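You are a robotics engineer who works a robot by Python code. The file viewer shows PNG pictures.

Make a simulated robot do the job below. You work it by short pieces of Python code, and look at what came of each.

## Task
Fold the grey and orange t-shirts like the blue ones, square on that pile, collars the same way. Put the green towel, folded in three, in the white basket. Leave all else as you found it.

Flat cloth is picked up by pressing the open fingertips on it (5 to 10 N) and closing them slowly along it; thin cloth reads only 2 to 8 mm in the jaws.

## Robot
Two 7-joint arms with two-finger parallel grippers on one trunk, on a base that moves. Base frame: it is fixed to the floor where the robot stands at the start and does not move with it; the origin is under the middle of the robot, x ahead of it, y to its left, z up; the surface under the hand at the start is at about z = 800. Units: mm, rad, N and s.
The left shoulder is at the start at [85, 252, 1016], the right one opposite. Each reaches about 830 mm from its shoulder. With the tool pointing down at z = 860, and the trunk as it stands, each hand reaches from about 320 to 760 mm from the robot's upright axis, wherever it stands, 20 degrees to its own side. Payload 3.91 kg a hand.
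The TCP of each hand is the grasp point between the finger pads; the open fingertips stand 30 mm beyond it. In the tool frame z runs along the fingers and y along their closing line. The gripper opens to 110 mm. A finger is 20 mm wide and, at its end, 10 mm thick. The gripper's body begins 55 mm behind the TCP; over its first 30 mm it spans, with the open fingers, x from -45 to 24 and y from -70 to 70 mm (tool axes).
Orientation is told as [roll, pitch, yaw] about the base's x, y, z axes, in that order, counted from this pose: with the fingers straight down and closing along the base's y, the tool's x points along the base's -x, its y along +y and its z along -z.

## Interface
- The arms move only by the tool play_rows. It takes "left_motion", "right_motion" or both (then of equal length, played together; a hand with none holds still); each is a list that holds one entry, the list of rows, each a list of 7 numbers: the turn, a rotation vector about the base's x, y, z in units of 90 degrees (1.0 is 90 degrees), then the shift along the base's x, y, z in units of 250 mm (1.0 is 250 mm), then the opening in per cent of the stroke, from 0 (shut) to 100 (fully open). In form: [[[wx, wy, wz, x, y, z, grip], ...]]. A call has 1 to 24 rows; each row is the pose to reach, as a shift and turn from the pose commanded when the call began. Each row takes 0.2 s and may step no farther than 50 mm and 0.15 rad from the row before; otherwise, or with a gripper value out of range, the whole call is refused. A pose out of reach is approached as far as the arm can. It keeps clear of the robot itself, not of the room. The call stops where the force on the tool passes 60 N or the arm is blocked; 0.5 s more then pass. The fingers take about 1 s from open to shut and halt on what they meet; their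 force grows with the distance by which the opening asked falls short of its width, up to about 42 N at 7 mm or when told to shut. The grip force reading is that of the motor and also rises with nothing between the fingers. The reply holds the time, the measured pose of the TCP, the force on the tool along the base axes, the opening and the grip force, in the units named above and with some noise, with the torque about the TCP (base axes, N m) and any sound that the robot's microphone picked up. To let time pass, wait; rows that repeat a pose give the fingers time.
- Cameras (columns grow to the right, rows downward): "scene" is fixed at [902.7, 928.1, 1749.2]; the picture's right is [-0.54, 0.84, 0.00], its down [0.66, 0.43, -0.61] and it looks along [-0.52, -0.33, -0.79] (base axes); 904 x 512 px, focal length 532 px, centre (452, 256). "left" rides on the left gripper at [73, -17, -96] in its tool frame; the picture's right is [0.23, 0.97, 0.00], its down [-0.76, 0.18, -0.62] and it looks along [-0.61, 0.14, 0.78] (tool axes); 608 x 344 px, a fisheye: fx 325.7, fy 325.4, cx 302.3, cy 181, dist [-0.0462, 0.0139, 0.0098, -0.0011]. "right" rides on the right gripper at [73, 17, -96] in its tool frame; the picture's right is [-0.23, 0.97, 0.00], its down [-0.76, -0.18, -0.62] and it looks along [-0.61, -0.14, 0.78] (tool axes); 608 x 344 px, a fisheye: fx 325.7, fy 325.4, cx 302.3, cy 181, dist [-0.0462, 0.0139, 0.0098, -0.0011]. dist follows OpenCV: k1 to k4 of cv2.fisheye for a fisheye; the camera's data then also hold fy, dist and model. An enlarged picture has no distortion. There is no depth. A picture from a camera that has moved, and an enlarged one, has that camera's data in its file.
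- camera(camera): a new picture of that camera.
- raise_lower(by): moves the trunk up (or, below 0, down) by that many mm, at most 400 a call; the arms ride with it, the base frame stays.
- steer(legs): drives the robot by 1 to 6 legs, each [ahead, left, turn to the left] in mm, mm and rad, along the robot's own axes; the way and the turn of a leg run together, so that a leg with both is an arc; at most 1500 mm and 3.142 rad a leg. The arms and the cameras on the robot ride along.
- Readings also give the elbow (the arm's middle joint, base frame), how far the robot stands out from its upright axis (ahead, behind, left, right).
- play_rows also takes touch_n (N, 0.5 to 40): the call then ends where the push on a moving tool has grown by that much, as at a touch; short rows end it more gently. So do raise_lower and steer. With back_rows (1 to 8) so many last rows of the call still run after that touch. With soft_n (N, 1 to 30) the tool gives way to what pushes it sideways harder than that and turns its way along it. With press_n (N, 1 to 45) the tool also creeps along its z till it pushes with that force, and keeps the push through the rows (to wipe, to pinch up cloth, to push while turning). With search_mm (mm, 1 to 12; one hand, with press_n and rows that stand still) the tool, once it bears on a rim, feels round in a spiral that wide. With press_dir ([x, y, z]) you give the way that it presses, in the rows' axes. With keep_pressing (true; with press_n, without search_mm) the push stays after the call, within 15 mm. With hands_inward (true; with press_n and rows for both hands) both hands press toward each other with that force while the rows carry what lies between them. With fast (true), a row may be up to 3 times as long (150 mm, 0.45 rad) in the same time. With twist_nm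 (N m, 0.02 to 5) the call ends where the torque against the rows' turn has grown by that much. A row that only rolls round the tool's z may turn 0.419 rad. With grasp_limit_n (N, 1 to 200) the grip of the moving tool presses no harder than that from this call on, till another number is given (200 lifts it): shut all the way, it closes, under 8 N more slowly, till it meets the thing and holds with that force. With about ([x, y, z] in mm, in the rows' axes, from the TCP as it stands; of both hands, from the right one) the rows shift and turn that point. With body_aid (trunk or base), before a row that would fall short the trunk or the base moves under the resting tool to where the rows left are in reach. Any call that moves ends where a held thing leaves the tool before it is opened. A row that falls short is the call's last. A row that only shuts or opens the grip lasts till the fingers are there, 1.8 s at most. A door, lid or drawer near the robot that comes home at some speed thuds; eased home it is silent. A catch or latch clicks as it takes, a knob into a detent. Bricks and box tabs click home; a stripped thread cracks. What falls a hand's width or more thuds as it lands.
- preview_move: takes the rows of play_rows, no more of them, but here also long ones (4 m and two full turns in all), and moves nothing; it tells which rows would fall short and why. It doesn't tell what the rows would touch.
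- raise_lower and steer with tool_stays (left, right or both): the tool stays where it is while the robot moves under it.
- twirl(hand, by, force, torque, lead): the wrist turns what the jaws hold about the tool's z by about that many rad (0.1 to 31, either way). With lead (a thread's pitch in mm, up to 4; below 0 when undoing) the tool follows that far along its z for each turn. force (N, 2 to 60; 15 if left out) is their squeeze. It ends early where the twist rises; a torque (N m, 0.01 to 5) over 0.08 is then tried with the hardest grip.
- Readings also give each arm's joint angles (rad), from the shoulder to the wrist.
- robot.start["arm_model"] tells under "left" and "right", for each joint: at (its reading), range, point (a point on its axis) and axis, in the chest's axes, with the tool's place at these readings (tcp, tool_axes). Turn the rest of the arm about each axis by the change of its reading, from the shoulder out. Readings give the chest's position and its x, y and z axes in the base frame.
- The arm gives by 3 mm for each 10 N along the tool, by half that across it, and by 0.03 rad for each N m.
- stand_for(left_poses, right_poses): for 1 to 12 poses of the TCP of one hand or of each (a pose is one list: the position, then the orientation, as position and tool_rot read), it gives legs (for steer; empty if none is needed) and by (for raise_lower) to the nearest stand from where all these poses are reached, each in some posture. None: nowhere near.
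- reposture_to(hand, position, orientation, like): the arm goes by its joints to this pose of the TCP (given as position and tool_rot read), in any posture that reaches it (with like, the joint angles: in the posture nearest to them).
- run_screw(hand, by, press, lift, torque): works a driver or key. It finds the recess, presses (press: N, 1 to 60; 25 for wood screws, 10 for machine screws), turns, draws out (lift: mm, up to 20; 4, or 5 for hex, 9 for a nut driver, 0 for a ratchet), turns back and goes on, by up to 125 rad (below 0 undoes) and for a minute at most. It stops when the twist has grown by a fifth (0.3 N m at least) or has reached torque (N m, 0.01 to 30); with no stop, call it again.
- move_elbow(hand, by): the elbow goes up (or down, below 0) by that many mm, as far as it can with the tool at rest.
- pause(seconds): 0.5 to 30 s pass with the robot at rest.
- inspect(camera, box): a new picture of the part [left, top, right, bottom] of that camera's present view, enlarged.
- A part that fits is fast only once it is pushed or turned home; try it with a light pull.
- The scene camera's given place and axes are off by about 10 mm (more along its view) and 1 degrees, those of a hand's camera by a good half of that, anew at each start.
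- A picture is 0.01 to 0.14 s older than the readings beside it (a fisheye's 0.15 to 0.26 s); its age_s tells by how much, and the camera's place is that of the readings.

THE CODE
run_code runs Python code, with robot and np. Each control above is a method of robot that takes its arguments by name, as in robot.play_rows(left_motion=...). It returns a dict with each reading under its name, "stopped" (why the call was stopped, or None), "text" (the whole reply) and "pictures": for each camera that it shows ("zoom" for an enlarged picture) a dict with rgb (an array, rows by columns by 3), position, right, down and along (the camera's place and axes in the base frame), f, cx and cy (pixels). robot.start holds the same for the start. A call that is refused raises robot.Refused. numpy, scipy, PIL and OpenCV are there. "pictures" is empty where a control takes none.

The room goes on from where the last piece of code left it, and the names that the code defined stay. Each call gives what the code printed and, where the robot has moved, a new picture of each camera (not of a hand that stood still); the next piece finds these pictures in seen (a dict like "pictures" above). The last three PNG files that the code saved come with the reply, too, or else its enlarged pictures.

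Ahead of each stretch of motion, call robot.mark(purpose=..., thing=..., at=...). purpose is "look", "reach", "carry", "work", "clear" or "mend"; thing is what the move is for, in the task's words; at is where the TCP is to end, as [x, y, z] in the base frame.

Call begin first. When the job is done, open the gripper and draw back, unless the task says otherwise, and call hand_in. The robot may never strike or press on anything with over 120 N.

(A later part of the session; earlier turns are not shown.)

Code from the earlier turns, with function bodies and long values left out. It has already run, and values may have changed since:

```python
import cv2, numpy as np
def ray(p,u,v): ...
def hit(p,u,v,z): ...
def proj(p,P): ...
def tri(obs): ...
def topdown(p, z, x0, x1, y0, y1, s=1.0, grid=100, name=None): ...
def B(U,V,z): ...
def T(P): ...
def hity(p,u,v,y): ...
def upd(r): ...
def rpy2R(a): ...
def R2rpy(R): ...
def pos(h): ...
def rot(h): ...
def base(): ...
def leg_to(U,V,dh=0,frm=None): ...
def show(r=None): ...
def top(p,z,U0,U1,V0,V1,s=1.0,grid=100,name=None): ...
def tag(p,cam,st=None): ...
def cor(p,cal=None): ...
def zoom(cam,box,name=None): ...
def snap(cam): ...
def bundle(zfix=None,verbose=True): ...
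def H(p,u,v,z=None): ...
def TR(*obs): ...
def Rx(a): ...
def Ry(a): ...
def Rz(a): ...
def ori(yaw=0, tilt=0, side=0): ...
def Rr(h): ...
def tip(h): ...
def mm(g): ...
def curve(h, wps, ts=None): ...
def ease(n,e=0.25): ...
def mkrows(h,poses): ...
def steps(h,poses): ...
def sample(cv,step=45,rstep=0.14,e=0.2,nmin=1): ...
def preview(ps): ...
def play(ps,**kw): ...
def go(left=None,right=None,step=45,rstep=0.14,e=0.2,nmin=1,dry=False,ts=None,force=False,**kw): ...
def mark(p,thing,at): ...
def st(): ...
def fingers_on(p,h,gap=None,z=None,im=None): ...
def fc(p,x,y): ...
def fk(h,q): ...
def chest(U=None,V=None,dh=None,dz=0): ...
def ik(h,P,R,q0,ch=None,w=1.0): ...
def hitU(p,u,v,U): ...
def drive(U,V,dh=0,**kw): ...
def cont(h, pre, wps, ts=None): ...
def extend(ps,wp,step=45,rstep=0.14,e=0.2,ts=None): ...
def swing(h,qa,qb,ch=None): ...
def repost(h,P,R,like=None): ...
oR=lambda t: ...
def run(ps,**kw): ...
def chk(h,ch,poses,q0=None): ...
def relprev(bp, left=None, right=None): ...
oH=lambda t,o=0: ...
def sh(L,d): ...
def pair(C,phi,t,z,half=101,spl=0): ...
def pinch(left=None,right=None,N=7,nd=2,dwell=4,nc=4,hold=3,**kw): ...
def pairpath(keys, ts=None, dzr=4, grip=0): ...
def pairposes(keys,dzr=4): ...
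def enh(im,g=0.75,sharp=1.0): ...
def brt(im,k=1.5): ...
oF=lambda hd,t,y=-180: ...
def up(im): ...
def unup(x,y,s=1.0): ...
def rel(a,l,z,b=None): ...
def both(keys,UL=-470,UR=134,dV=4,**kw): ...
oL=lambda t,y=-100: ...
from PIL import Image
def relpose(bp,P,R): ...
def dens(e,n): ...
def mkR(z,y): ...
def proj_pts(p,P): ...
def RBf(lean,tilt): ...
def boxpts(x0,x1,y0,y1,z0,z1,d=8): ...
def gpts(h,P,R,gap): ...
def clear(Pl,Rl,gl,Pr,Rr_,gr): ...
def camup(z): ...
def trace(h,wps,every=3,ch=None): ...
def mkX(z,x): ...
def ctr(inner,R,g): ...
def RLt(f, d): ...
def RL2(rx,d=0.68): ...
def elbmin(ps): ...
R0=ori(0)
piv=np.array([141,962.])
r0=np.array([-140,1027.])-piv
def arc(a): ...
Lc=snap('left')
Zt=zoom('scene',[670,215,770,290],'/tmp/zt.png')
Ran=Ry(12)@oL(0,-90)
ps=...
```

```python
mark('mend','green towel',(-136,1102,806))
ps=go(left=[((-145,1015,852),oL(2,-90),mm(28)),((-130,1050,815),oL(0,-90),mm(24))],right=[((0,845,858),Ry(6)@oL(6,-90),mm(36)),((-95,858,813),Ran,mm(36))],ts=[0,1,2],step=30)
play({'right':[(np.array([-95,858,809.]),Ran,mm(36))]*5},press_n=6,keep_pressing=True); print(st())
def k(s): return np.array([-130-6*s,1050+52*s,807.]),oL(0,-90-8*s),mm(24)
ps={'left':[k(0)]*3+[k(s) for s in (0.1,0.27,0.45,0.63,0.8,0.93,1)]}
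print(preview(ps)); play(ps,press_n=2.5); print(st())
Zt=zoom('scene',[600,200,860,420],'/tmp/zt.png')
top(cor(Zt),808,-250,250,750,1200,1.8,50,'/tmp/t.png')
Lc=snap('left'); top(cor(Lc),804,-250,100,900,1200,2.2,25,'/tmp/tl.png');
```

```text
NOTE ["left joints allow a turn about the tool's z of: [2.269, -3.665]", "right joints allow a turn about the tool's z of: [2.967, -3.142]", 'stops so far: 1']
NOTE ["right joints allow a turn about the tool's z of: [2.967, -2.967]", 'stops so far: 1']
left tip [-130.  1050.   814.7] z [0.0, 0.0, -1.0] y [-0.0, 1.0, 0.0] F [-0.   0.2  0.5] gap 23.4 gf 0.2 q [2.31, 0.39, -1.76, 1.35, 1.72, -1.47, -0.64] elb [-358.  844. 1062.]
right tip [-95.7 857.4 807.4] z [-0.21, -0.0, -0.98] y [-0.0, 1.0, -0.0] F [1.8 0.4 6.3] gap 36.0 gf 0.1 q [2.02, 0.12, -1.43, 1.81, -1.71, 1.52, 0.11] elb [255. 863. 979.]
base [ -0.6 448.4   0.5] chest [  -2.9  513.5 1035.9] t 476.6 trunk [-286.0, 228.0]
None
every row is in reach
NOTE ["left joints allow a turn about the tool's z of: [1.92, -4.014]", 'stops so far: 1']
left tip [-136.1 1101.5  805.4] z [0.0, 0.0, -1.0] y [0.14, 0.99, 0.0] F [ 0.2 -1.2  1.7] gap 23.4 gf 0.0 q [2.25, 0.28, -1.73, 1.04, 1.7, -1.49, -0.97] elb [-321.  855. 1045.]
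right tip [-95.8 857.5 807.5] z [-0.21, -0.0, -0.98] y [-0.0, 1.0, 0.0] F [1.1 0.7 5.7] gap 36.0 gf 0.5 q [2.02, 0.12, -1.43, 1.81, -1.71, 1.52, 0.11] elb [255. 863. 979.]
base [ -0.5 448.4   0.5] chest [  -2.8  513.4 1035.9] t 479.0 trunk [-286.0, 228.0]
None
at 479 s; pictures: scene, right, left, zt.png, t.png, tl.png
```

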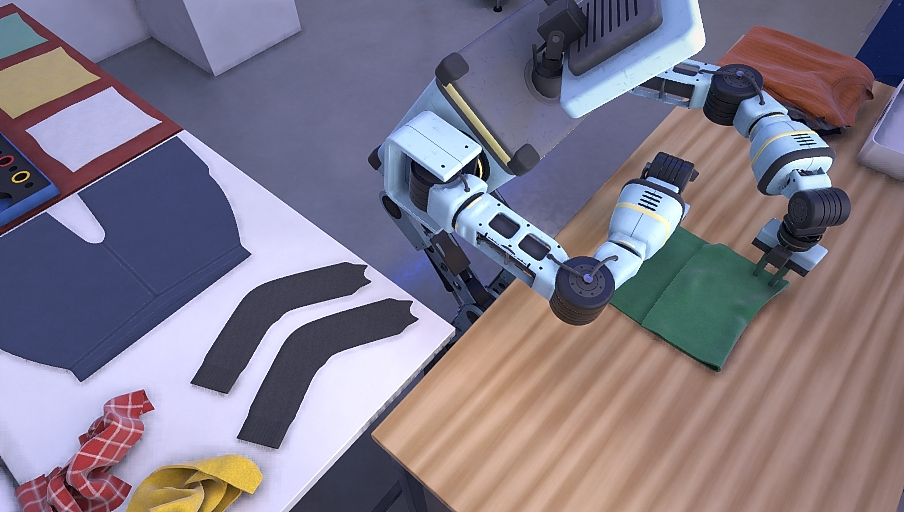

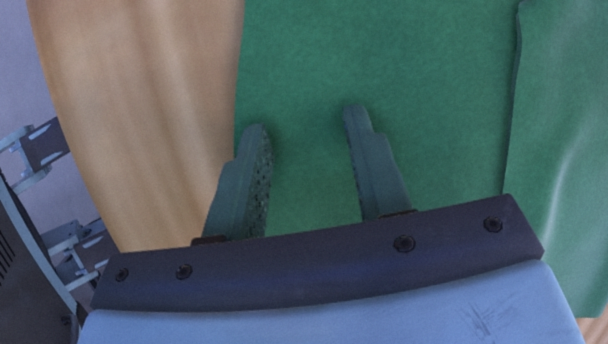

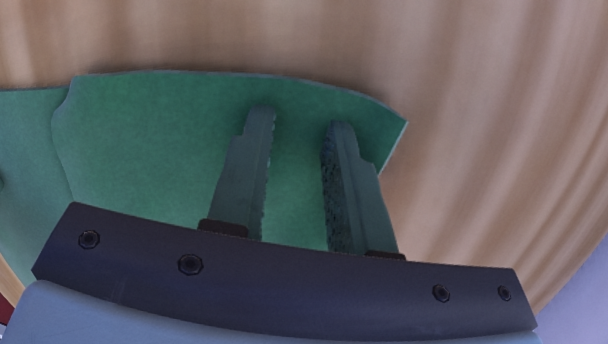

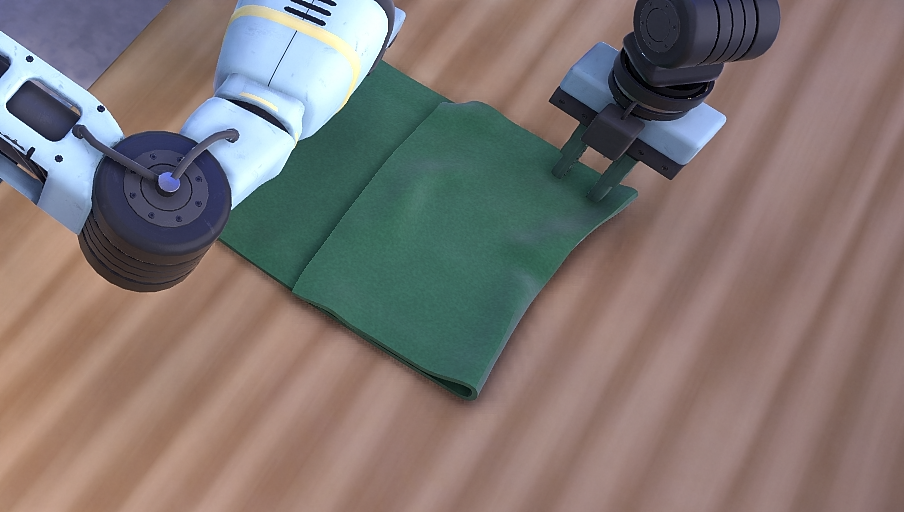

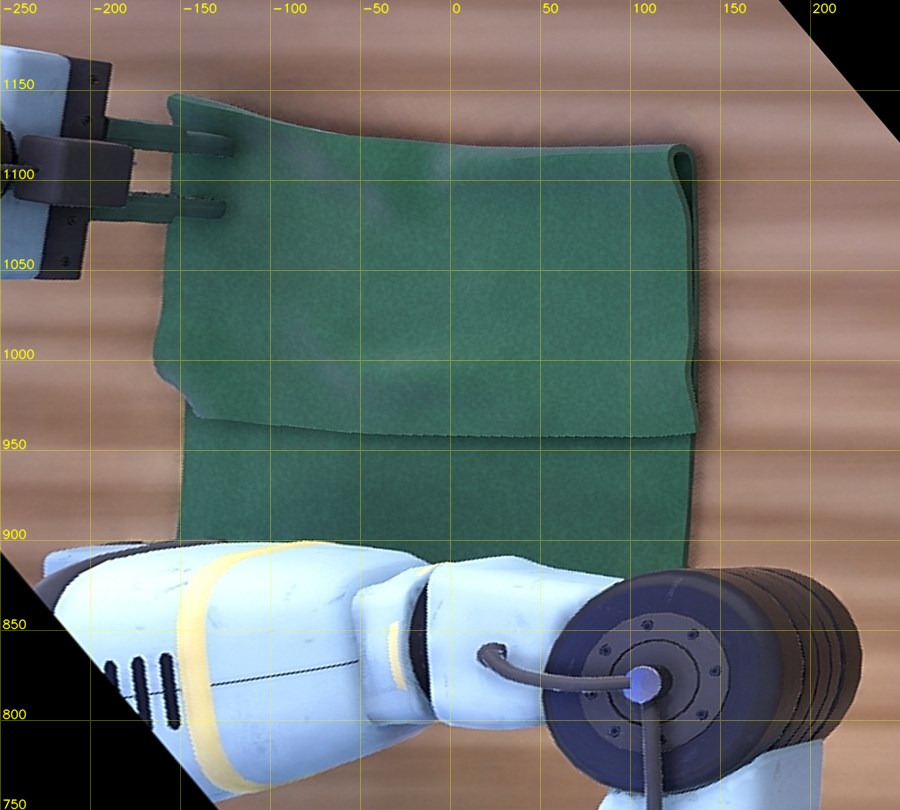

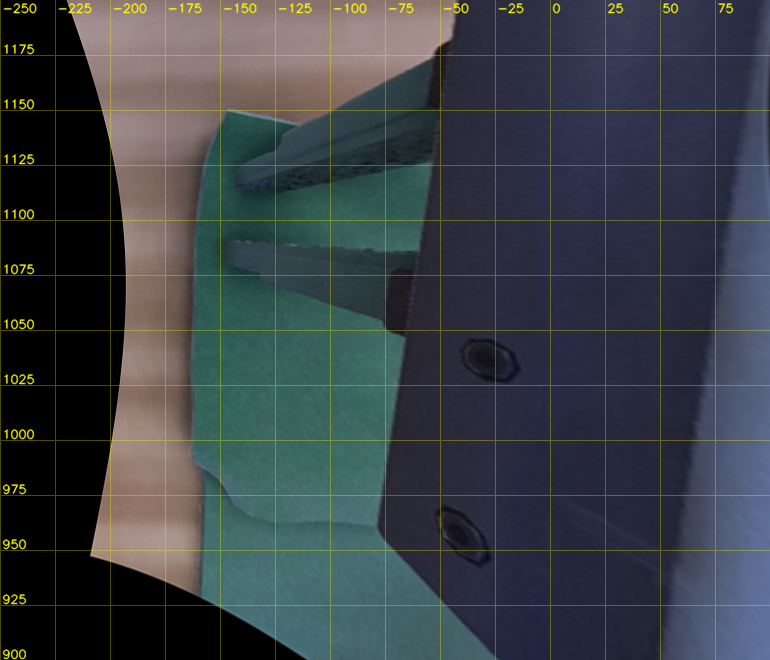

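```python
mark('reach','green towel near corners',(-135,835,803))
ps=go(left=[((-136,1098,835),oL(0,-97),mm(28)),((-137,960,872),oL(6,-95),mm(36)),((-135,835,848),oL(13,-95),mm(38))],right=[((-90,856,838),Ran,mm(36)),((40,825,868),Ry(3)@oL(8,-93),mm(38)),((100,802,850),oL(12,-95),mm(38))],ts=[0,0.5,1.6,2.6],step=32,dry=True)
cl=[clear(l[0],l[1],36,r[0],r[1],38)[0] for l,r in zip(ps['left'],ps['right'])]; em=elbmin(ps); print(em,cl)
if min(cl)>25 and min(em.values())>940:
    run(ps); print(st())
    Lc=snap('left'); Rc=snap('right')
    top(cor(Lc),802,-230,-30,760,1000,3,25,'/tmp/tl.png'); top(cor(Rc),802,0,200,730,1000,3,25,'/tmp/tr.png')
    Zt=zoom('scene',[600,200,860,420]); top(cor(Zt),808,-250,250,750,1200,1.8,50,'/tmp/t.png');
```

```text
rows 17 every row is in reach
{'left': 1046, 'right': 980} [98, 98, 98, 97, 94, 85, 80, 68, 53, 52, 61, 69, 78, 85, 89, 90, 91]
NOTE ["left joints allow a turn about the tool's z of: [2.967, -2.967]", "right joints allow a turn about the tool's z of: [2.618, -3.316]", 'stops so far: 1']
left tip [-134.8  835.7  846.9] z [-0.01, 0.22, -0.97] y [0.08, 0.97, 0.22] F [-0.1  0.4  0.6] gap 36.4 gf 0.1 q [2.46, 0.66, -1.72, 2.4, 1.52, -1.46, 0.08] elb [-440.  797. 1102.]
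right tip [ 99.4 802.1 846.8] z [-0.0, 0.21, -0.98] y [0.09, 0.97, 0.21] F [ 1.1 -0.3  0. ] gap 38.9 gf 0.0 q [2.17, 0.56, -1.43, 2.46, -1.66, 1.73, 0.41] elb [ 397.  831. 1032.]
base [ -0.5 448.4   0.5] chest [  -3.1  513.4 1037.4] t 482.9 trunk [-286.0, 228.0]
None
at 483 s; pictures: scene, right, left, tl.png, tr.png, t.png
```

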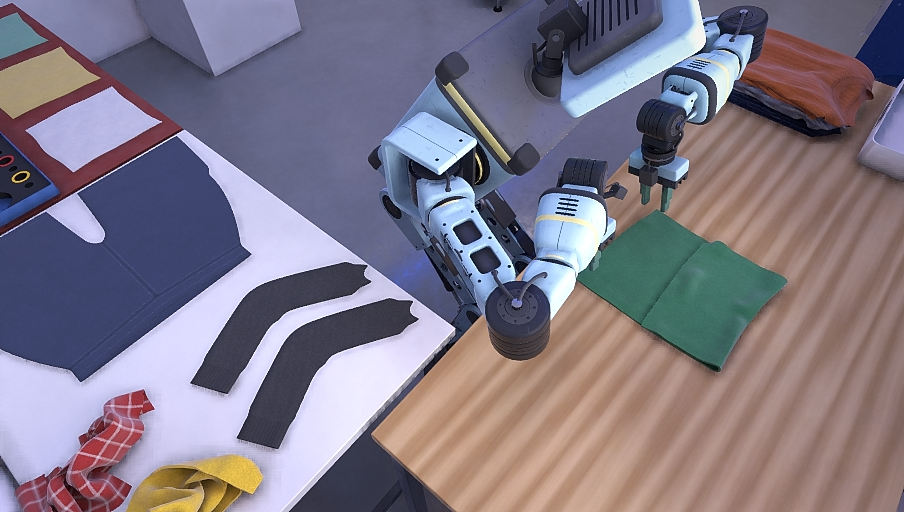

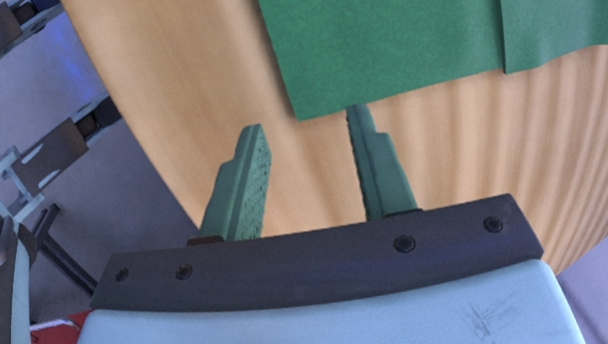

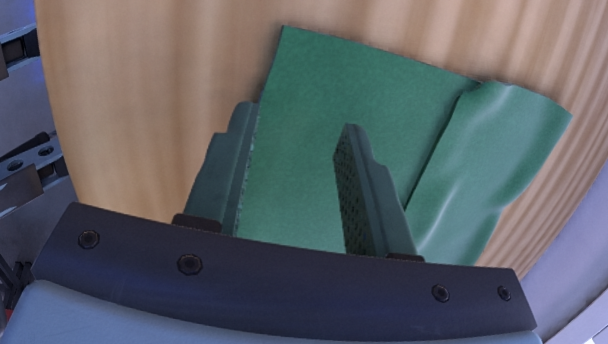

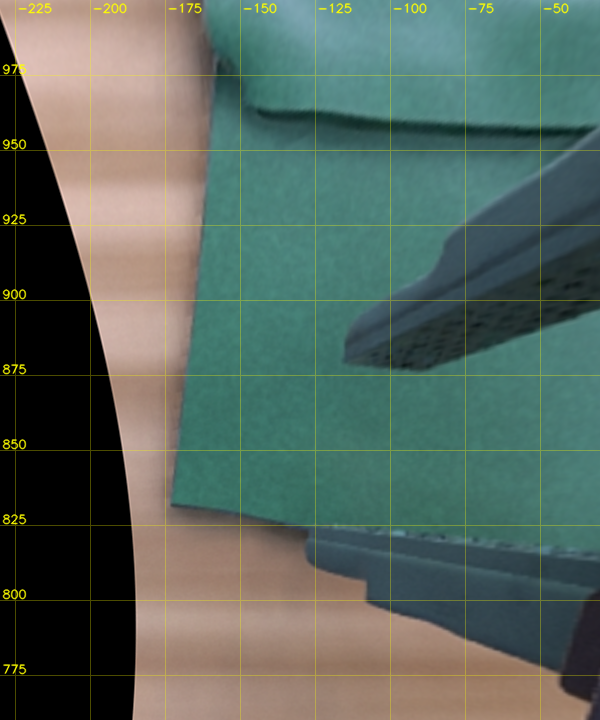

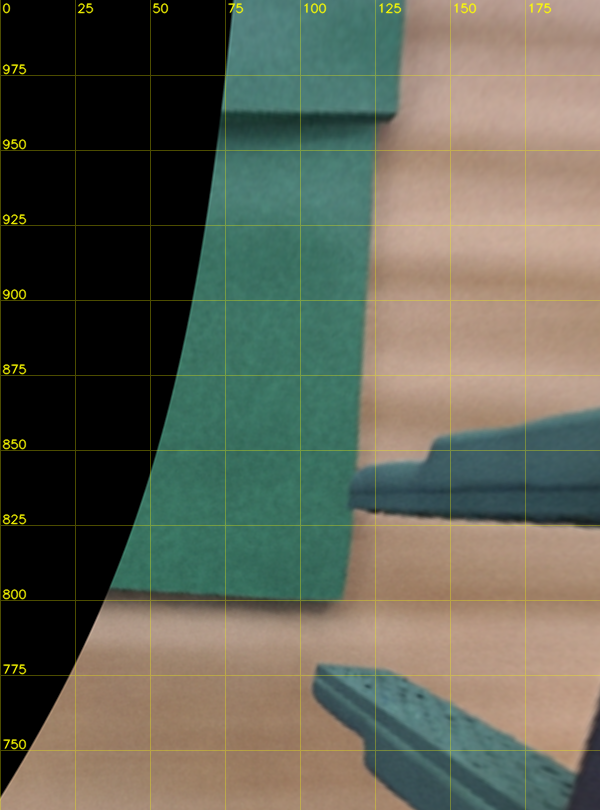

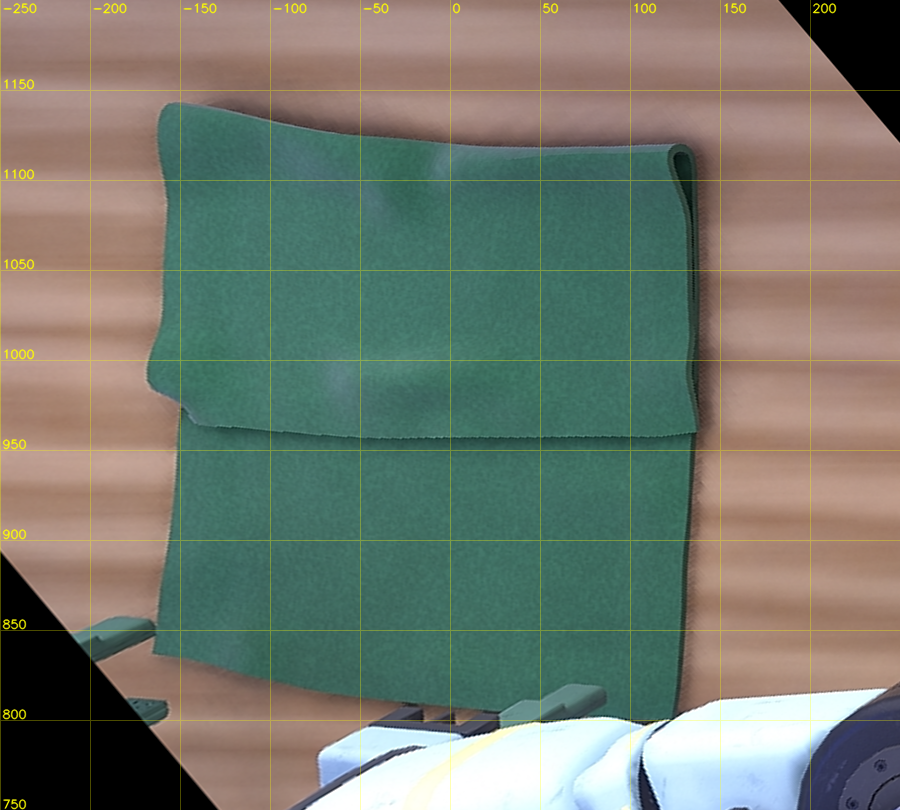

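```python
mark('mend','green towel',(-82,1104,806))
ps=go(left=[((-125,960,868),oL(6,-93),mm(30)),((-85,1050,842),oL(1,-92),mm(24)),((-80,1060,815),oL(0,-92),mm(24))],
      right=[((70,822,856),Ry(2)@oL(9,-93),mm(36)),((-35,856,838),Ry(9)@oL(2,-90),mm(36)),((-55,862,812),Ran,mm(36))],ts=[0,1,2,2.5],step=32,dry=True)
cl=[clear(l[0],l[1],30,r[0],r[1],38)[0] for l,r in zip(ps['left'],ps['right'])]; em=elbmin(ps); print(em,cl)
if min(cl)>25 and min(em.values())>940:
    run(ps)
    play({'right':[(np.array([-55,862,808.]),Ran,mm(36))]*4},press_n=6,keep_pressing=True)
    def k(s): return np.array([-80+1*s,1060+43*s,807.]),oL(0,-92-3*s),mm(24)
    ps={'left':[k(0)]*3+[k(s) for s in (0.12,0.32,0.55,0.77,0.93,1)]}
    play(ps,press_n=2.5); print(st())
    Zt=zoom('scene',[600,200,860,420],'/tmp/zt.png')
    top(cor(Zt),808,-250,250,750,1200,1.8,50,'/tmp/t.png');
```

```text
rows 14 every row is in reach
{'left': 1056, 'right': 986} [90, 90, 88, 81, 74, 67, 60, 63, 57, 53, 56, 57, 57, 57]
NOTE ["left joints allow a turn about the tool's z of: [2.269, -3.665]", "right joints allow a turn about the tool's z of: [2.967, -2.967]", 'stops so far: 1']
NOTE ["right joints allow a turn about the tool's z of: [2.967, -2.967]", 'stops so far: 1']
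NOTE ["left joints allow a turn about the tool's z of: [2.094, -3.84]", 'stops so far: 1']
left tip [ -78.5 1102.5  804.3] z [0.0, -0.0, -1.0] y [0.08, 1.0, -0.0] F [-0.2 -1.4  2.2] gap 24.5 gf 0.4 q [2.22, 0.12, -1.71, 0.9, 1.7, -1.5, -0.89] elb [-269.  862. 1041.]
right tip [-55.4 862.3 807.4] z [-0.2, 0.0, -0.98] y [-0.0, 1.0, 0.0] F [2.  0.1 5.4] gap 36.0 gf 0.6 q [2.03, 0.24, -1.44, 1.91, -1.69, 1.5, 0.09] elb [296. 860. 984.]
base [ -0.5 448.4   0.5] chest [  -3.   512.9 1037.8] t 489.2 trunk [-286.0, 228.0]
None
at 489 s; pictures: scene, right, left, zt.png, t.png
```

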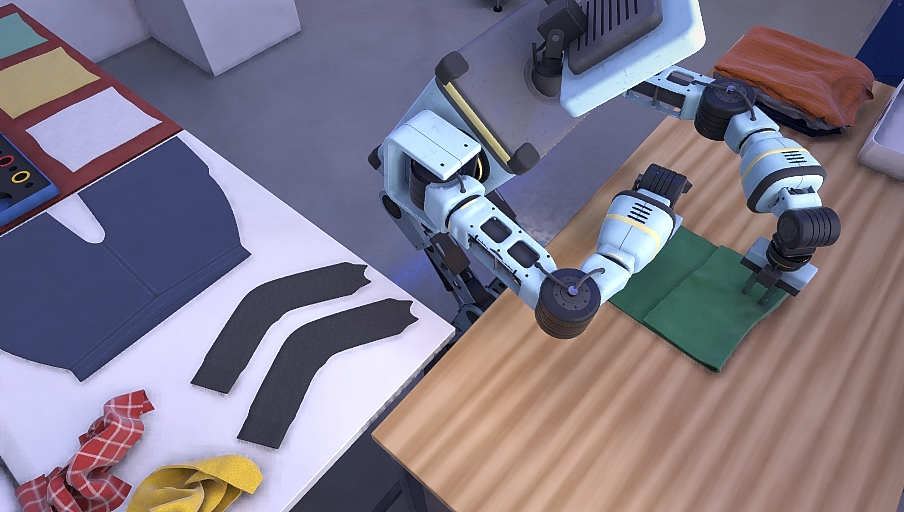

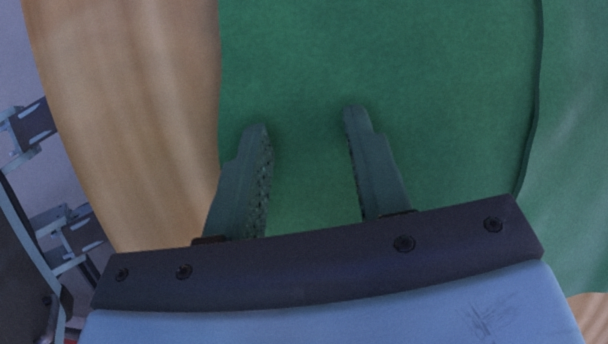

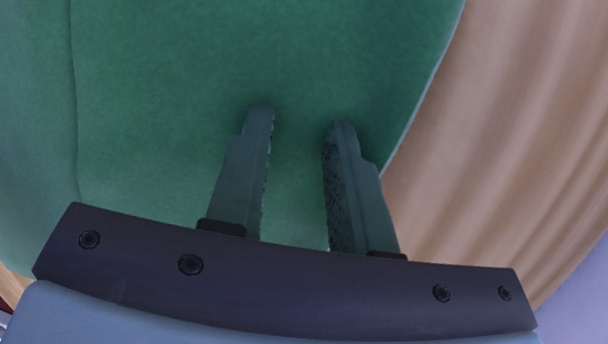

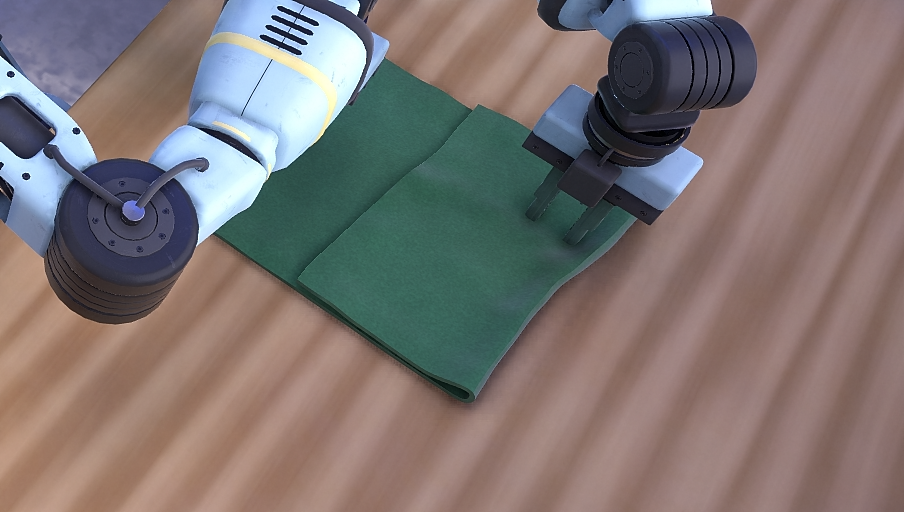

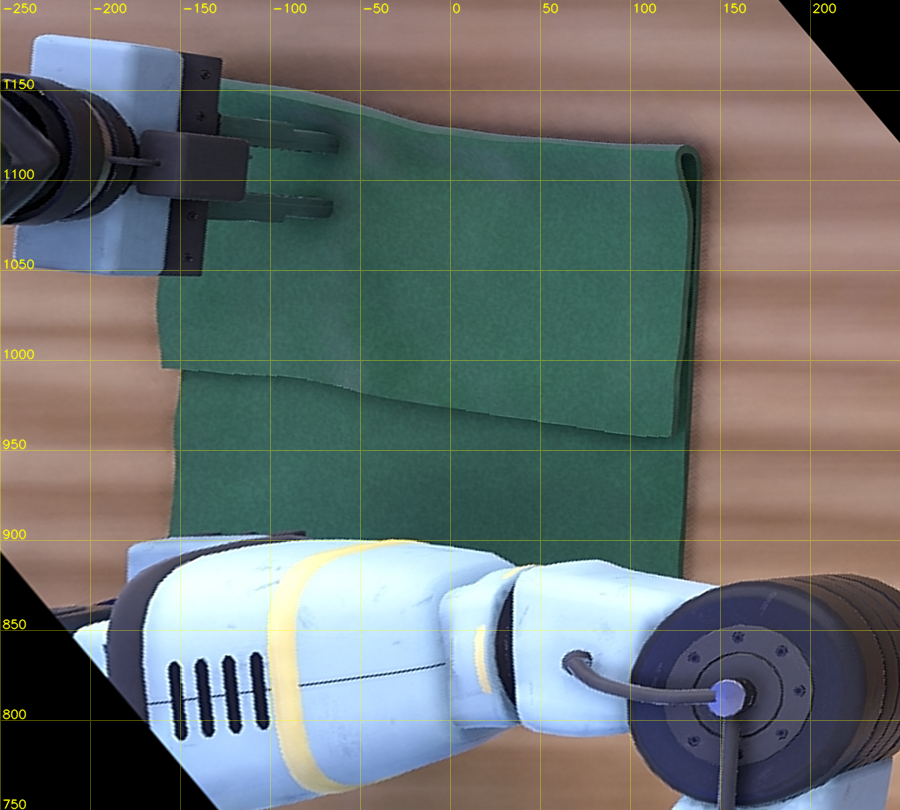

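```python
mark('reach','green towel near corners',(-138,845,801))
Rn=Rz(-7.5)@oL(6,-90)
ps=go(left=[((-80,1100,835),oL(0,-95),mm(28)),((-120,965,868),oL(4,-96),mm(36)),((-138,843,832),Rn,mm(38))],right=[((-50,860,836),Ran,mm(36)),((45,832,858),Ry(3)@oL(4,-94),mm(38)),((90,817,836),Rn,mm(38))],ts=[0,0.5,1.6,2.6],step=32,dry=True)
cl=[clear(l[0],l[1],36,r[0],r[1],38)[0] for l,r in zip(ps['left'],ps['right'])]; em=elbmin(ps); print(em,cl)
if min(cl)>25 and min(em.values())>940:
    run(ps); print(st())
    Lc=snap('left'); Rc=snap('right')
    top(cor(Lc),802,-230,-30,760,1000,3,25,'/tmp/tl.png'); top(cor(Rc),804,0,200,730,1000,3,25,'/tmp/tr.png')
    Zt=zoom('scene',[600,200,860,420]); top(cor(Zt),808,-250,250,750,1200,1.8,50,'/tmp/t.png');
```

```text
rows 18 every row is in reach
{'left': 1042, 'right': 986} [97, 97, 97, 97, 95, 86, 73, 70, 51, 39, 44, 53, 64, 72, 78, 82, 83, 83]
NOTE ["left joints allow a turn about the tool's z of: [2.793, -2.967]", "right joints allow a turn about the tool's z of: [2.618, -3.316]", 'stops so far: 1']
left tip [-139.7  844.4  831.1] z [0.01, 0.1, -0.99] y [0.13, 0.99, 0.11] F [-0.1  0.4  0.6] gap 36.4 gf 0.1 q [2.39, 0.7, -1.71, 2.31, 1.59, -1.45, -0.11] elb [-448.  795. 1081.]
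right tip [ 89.6 816.5 833.2] z [0.01, 0.11, -0.99] y [0.13, 0.99, 0.11] F [ 1.1 -0.3  0. ] gap 36.0 gf 0.0 q [2.13, 0.54, -1.43, 2.33, -1.62, 1.72, 0.35] elb [ 391.  834. 1016.]
base [ -0.6 448.4   0.5] chest [  -3.   513.8 1036.1] t 493.2 trunk [-286.0, 228.0]
None
at 493 s; pictures: scene, right, left, tl.png, tr.png, t.png
```

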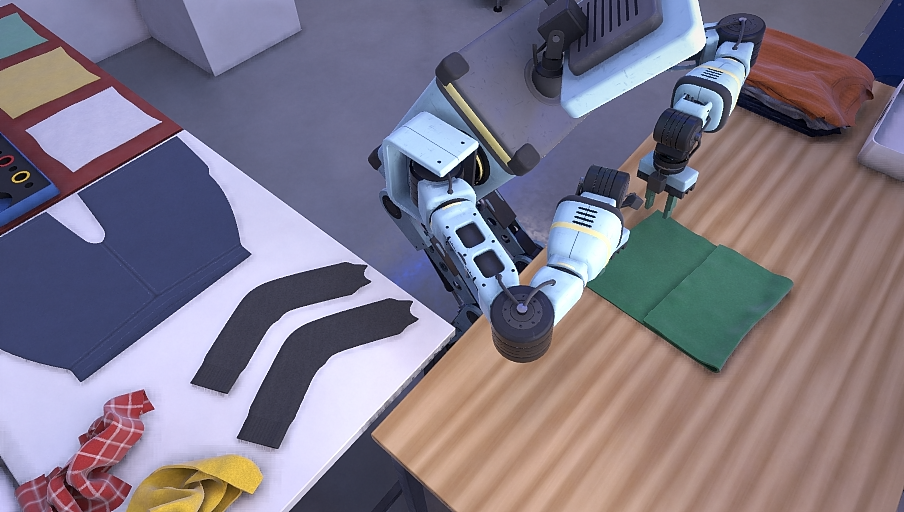

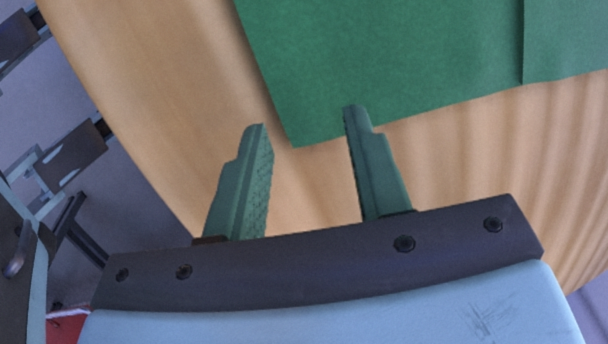

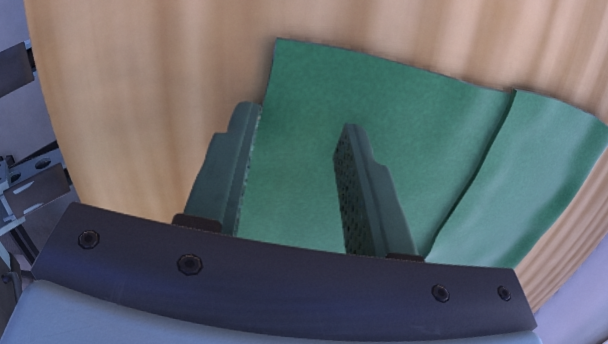

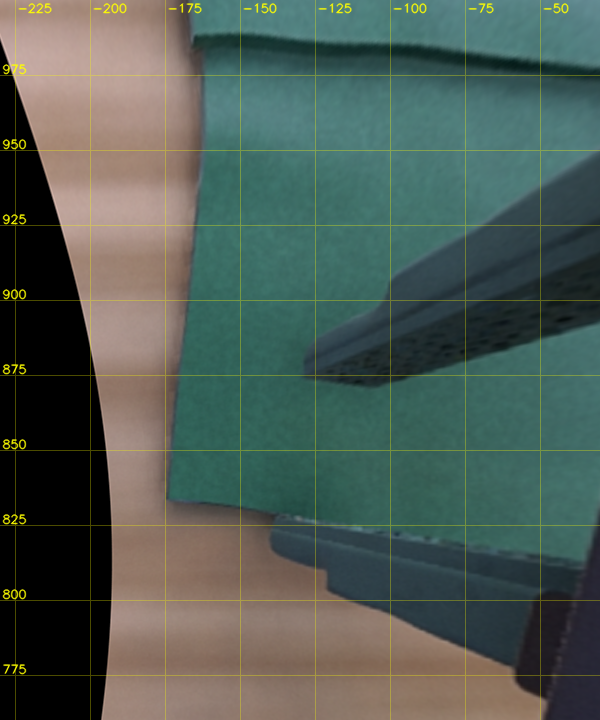

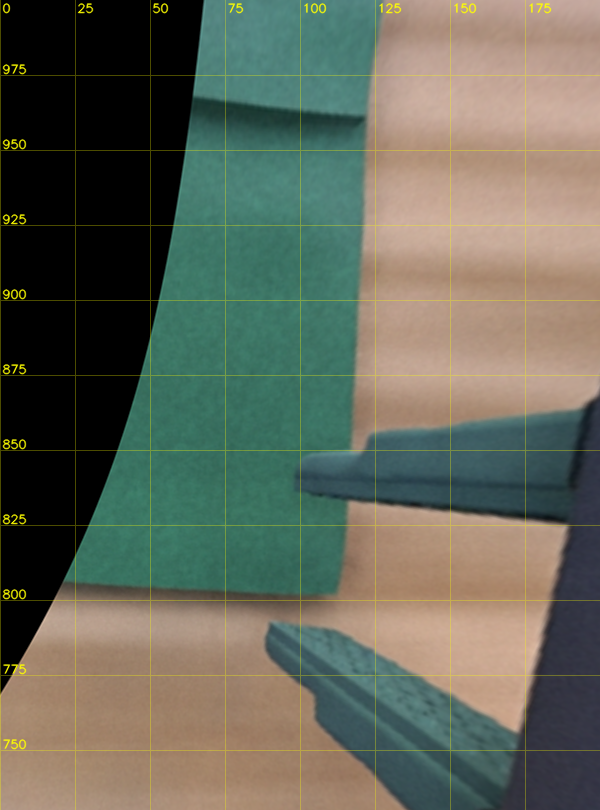

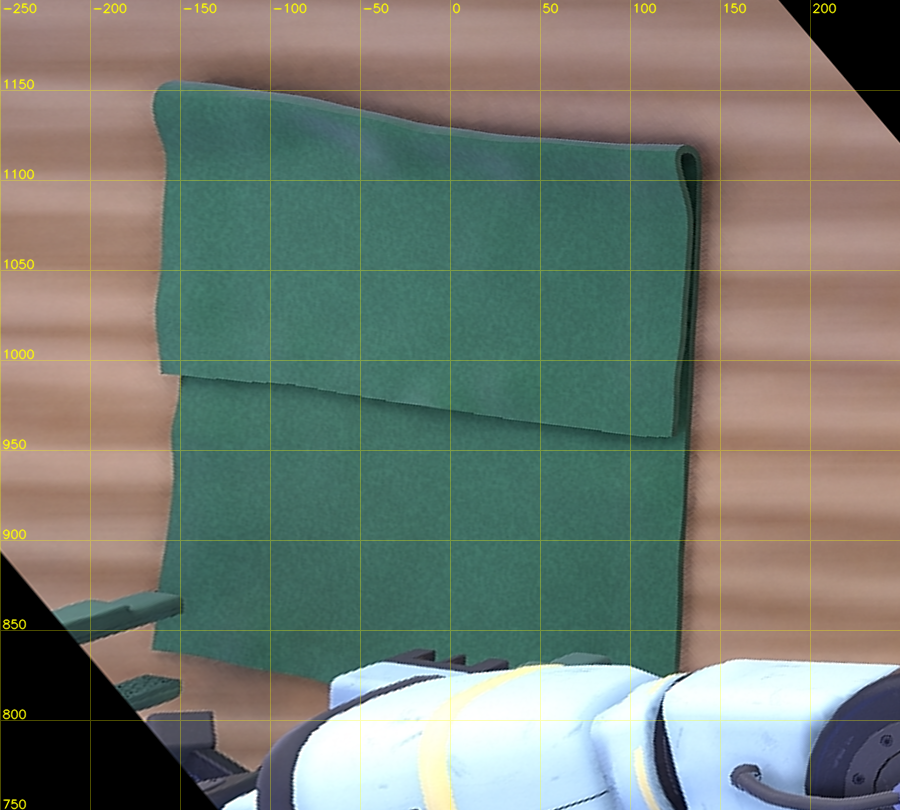

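```python
go(left=[((-141,845,812),Rn,mm(37))],right=[((85,818,816),Rn,mm(37))],step=20)
pinch(left=dict(at=(-141,845,800),shift=(1.7,13,-1),lead=1,last=20),right=dict(at=(85,818,805),shift=(1.7,13,-1),lead=1,last=20),N=6); print(st())
ZL=zoom('left',[200,20,420,190],'/tmp/zl.png'); ZR=zoom('right',[200,20,420,190],'/tmp/zr.png')
```

```text
NOTE ["left joints allow a turn about the tool's z of: [2.793, -2.967]", "right joints allow a turn about the tool's z of: [2.618, -3.316]", 'stops so far: 1']
NOTE ["left joints allow a turn about the tool's z of: [2.793, -3.142]", "right joints allow a turn about the tool's z of: [2.793, -3.316]", 'stops so far: 1']
left tip [-138.1  856.9  801.7] z [0.02, 0.11, -0.99] y [0.13, 0.99, 0.11] F [ 1.5 -1.6  5.9] gap 4.7 gf 13.2 q [2.32, 0.69, -1.75, 2.27, 1.49, -1.41, -0.12] elb [-446.  800. 1062.]
right tip [ 85.4 830.8 804.6] z [0.01, 0.1, -0.99] y [0.13, 0.99, 0.1] F [-2.1 -1.9  5.3] gap 4.3 gf 25.4 q [2.08, 0.53, -1.49, 2.28, -1.71, 1.68, 0.3] elb [ 390.  834. 1001.]
base [ -0.6 448.4   0.5] chest [  -3.   512.7 1037.8] t 497.3 trunk [-286.0, 228.0]
None
at 497 s; pictures: scene, right, left, zl.png, zr.png
```

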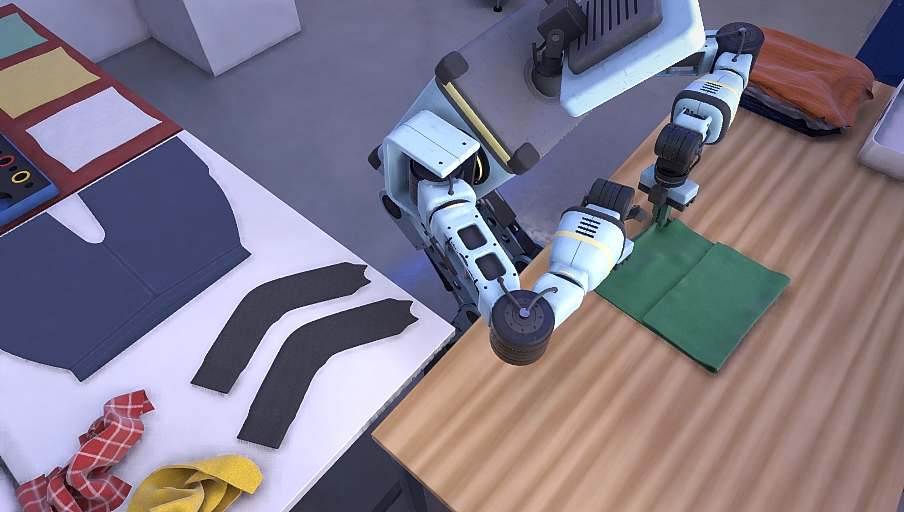

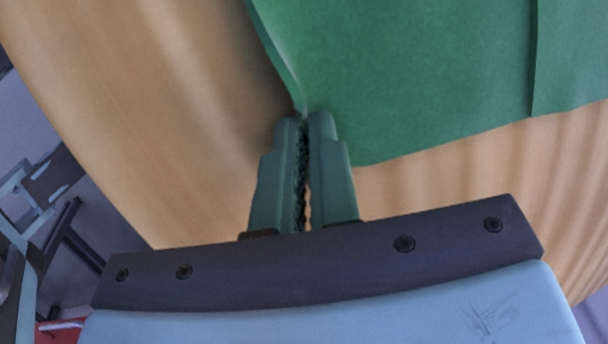

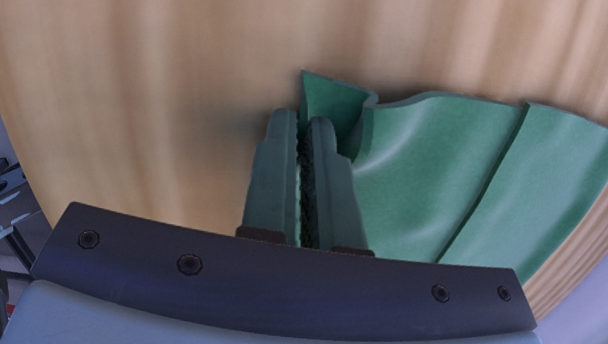

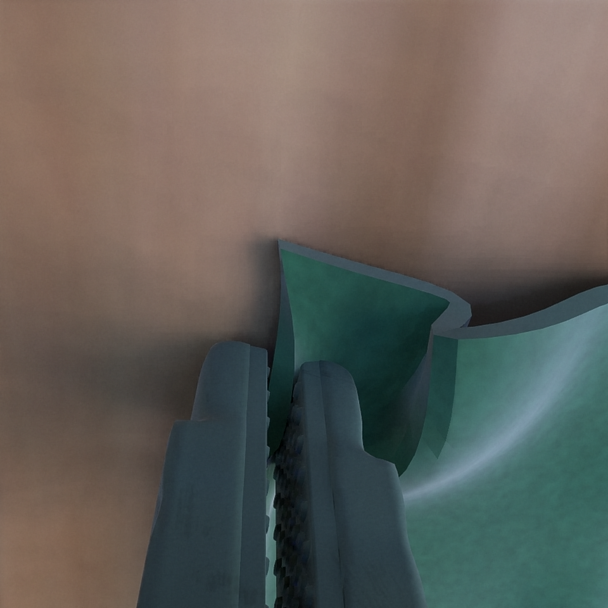

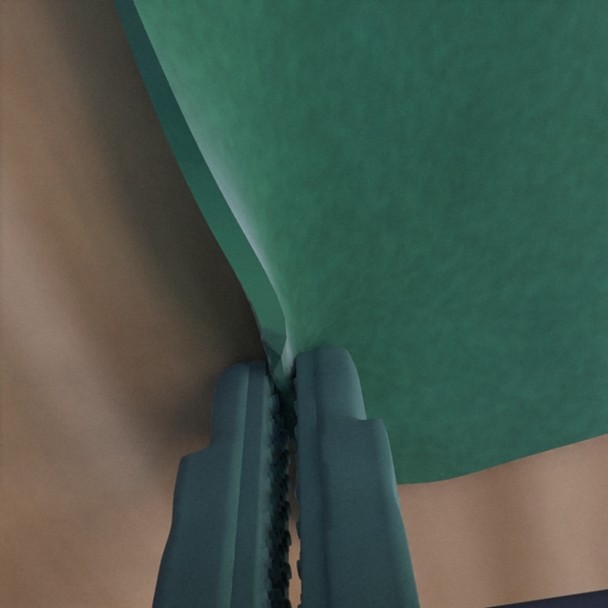

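```python
print(st())
print(base(), tip('left'), tip('right'))
import inspect as _i
snap('left'); snap('right'); snap('scene')
```

```text
left tip [-138.1  856.9  801.7] z [0.02, 0.11, -0.99] y [0.13, 0.99, 0.11] F [ 1.5 -1.6  5.9] gap 4.7 gf 13.2 q [2.32, 0.69, -1.75, 2.27, 1.49, -1.41, -0.12] elb [-446.  800. 1062.]
right tip [ 85.4 830.8 804.6] z [0.01, 0.1, -0.99] y [0.13, 0.99, 0.1] F [-2.1 -1.9  5.3] gap 4.3 gf 25.4 q [2.08, 0.53, -1.49, 2.28, -1.71, 1.68, 0.3] elb [ 390.  834. 1001.]
base [ -0.6 448.4   0.5] chest [  -3.   512.7 1037.8] t 497.3 trunk [-286.0, 228.0]
None
[ -0.6 448.4   0.5] [-138.1  856.9  801.7] [ 85.4 830.8 804.6]
at 497 s; pictures: none, as the robot has not moved
```

```python
pl=snap('left'); pr=snap('right'); ps_=snap('scene')
Image.fromarray(np.vstack([pl['rgb'],pr['rgb']])).resize((1216,1376),Image.LANCZOS).save('hands.png')
Image.fromarray(ps_['rgb']).save('scene.png')
print(ps_['rgb'].shape)
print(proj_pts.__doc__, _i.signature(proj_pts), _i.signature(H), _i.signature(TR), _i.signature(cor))
```

```text
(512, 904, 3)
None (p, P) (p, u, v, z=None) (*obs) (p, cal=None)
at 497 s; pictures: hands.png, scene.png
```

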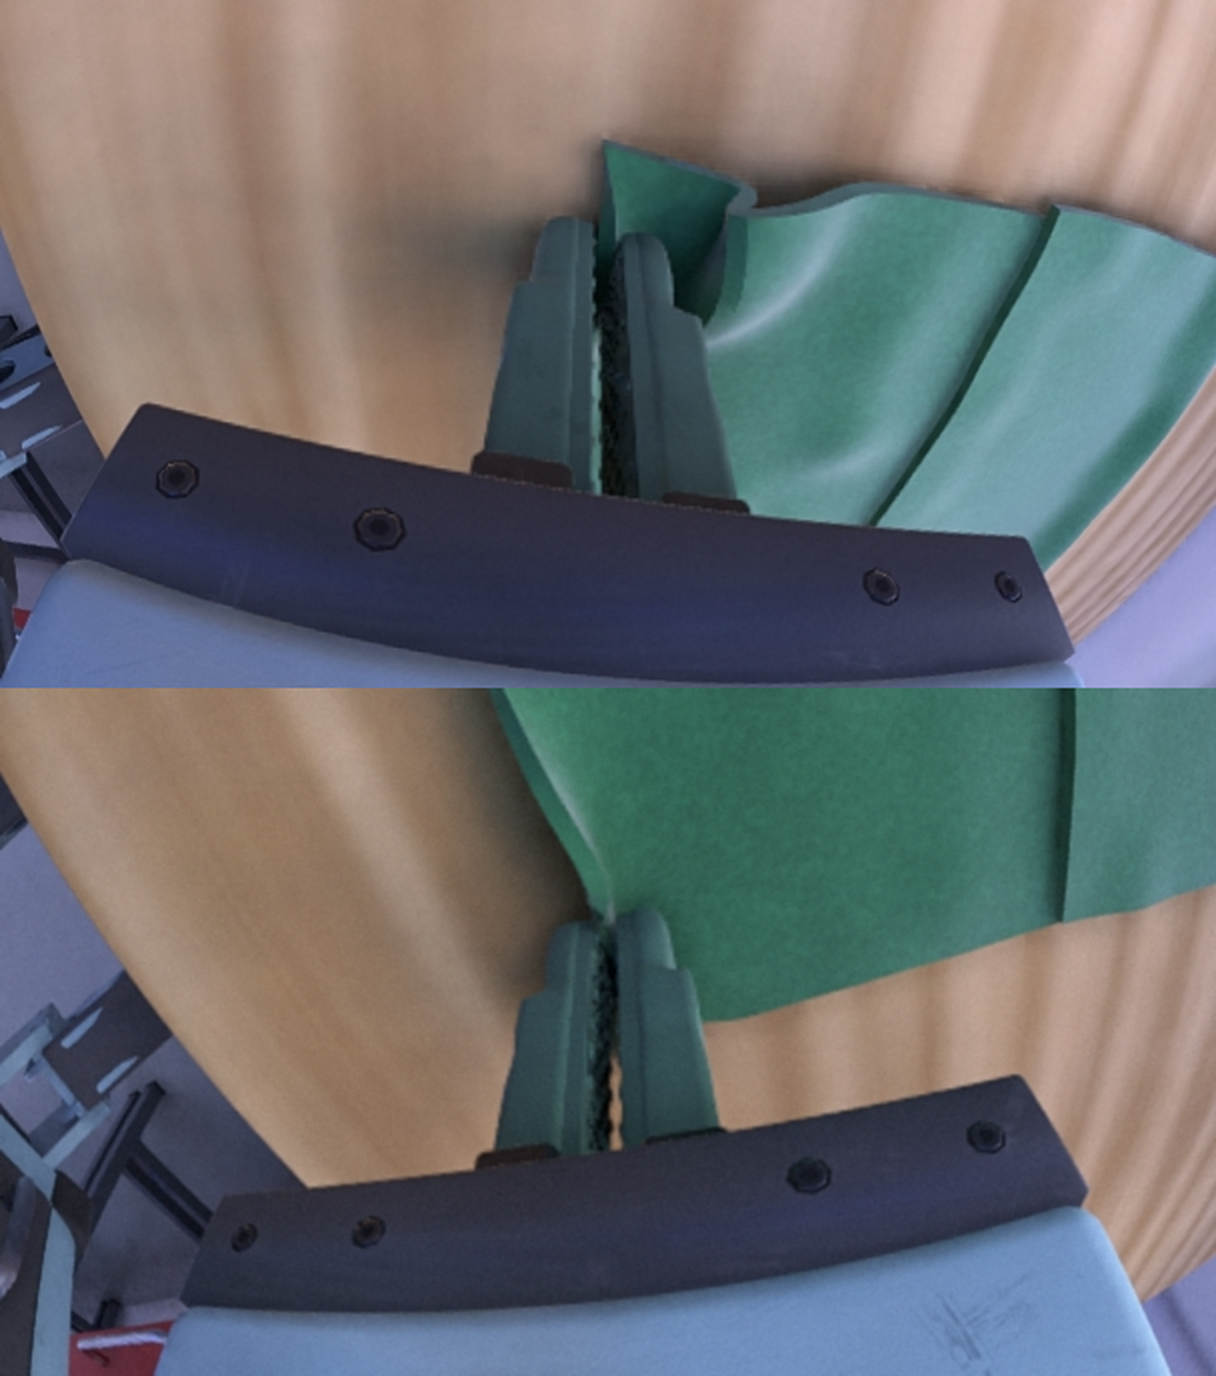

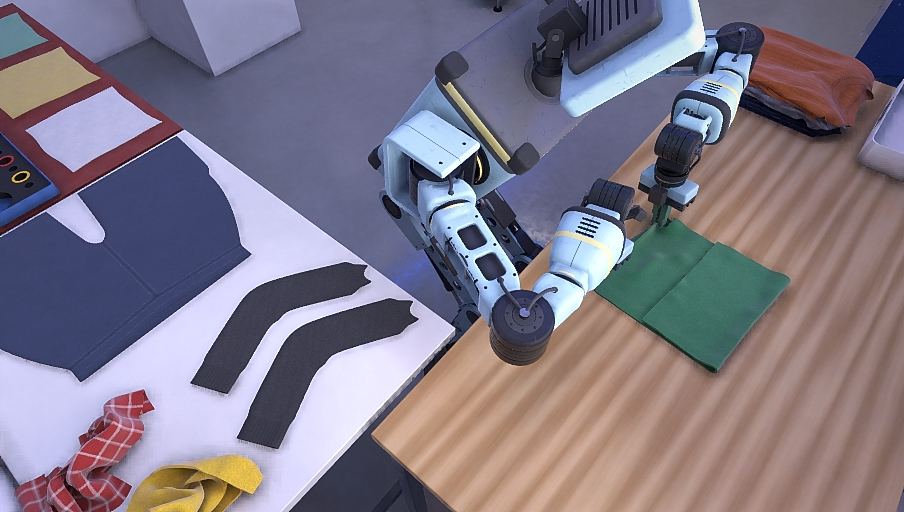

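```python
ax=Rz(-7.5)@np.array([0,1.,0]); 
Pl=tip('left')+ax*6+[0,0,40]; Pr=tip('right')+ax*10+[0,0,41]
mark('work','green towel',(Pl+Pr)/2)
go(left=[(Pl,Rr('left'),0)],right=[(Pr,Rr('right'),0)],step=12)
st()
pl=snap('left'); pr=snap('right')
Image.fromarray(np.vstack([pl['rgb'],pr['rgb']])).resize((1216,1376),Image.LANCZOS).save('hands.png')
zoom('scene',(560,170,830,390),'z.png')
```

```text
NOTE ["left joints allow a turn about the tool's z of: [2.793, -3.142]", "right joints allow a turn about the tool's z of: [2.618, -3.142]", 'stops so far: 1']
left tip [-138.3  863.5  839. ] z [0.01, 0.1, -0.99] y [0.13, 0.99, 0.1] F [ 3.1 -0.2  0.4] gap 4.0 gf 10.4 q [2.38, 0.69, -1.69, 2.24, 1.6, -1.47, -0.17] elb [-446.  797. 1080.]
right tip [ 86.8 841.7 843. ] z [0.01, 0.1, -0.99] y [0.13, 0.99, 0.1] F [-2.2  0.  -0.2] gap 4.3 gf 25.1 q [2.14, 0.54, -1.42, 2.25, -1.61, 1.72, 0.27] elb [ 391.  835. 1021.]
base [ -0.5 448.4   0.5] chest [  -3.1  513.3 1037.8] t 498.7 trunk [-286.0, 228.0]
at 499 s; pictures: scene, right, left, hands.png, z.png
```

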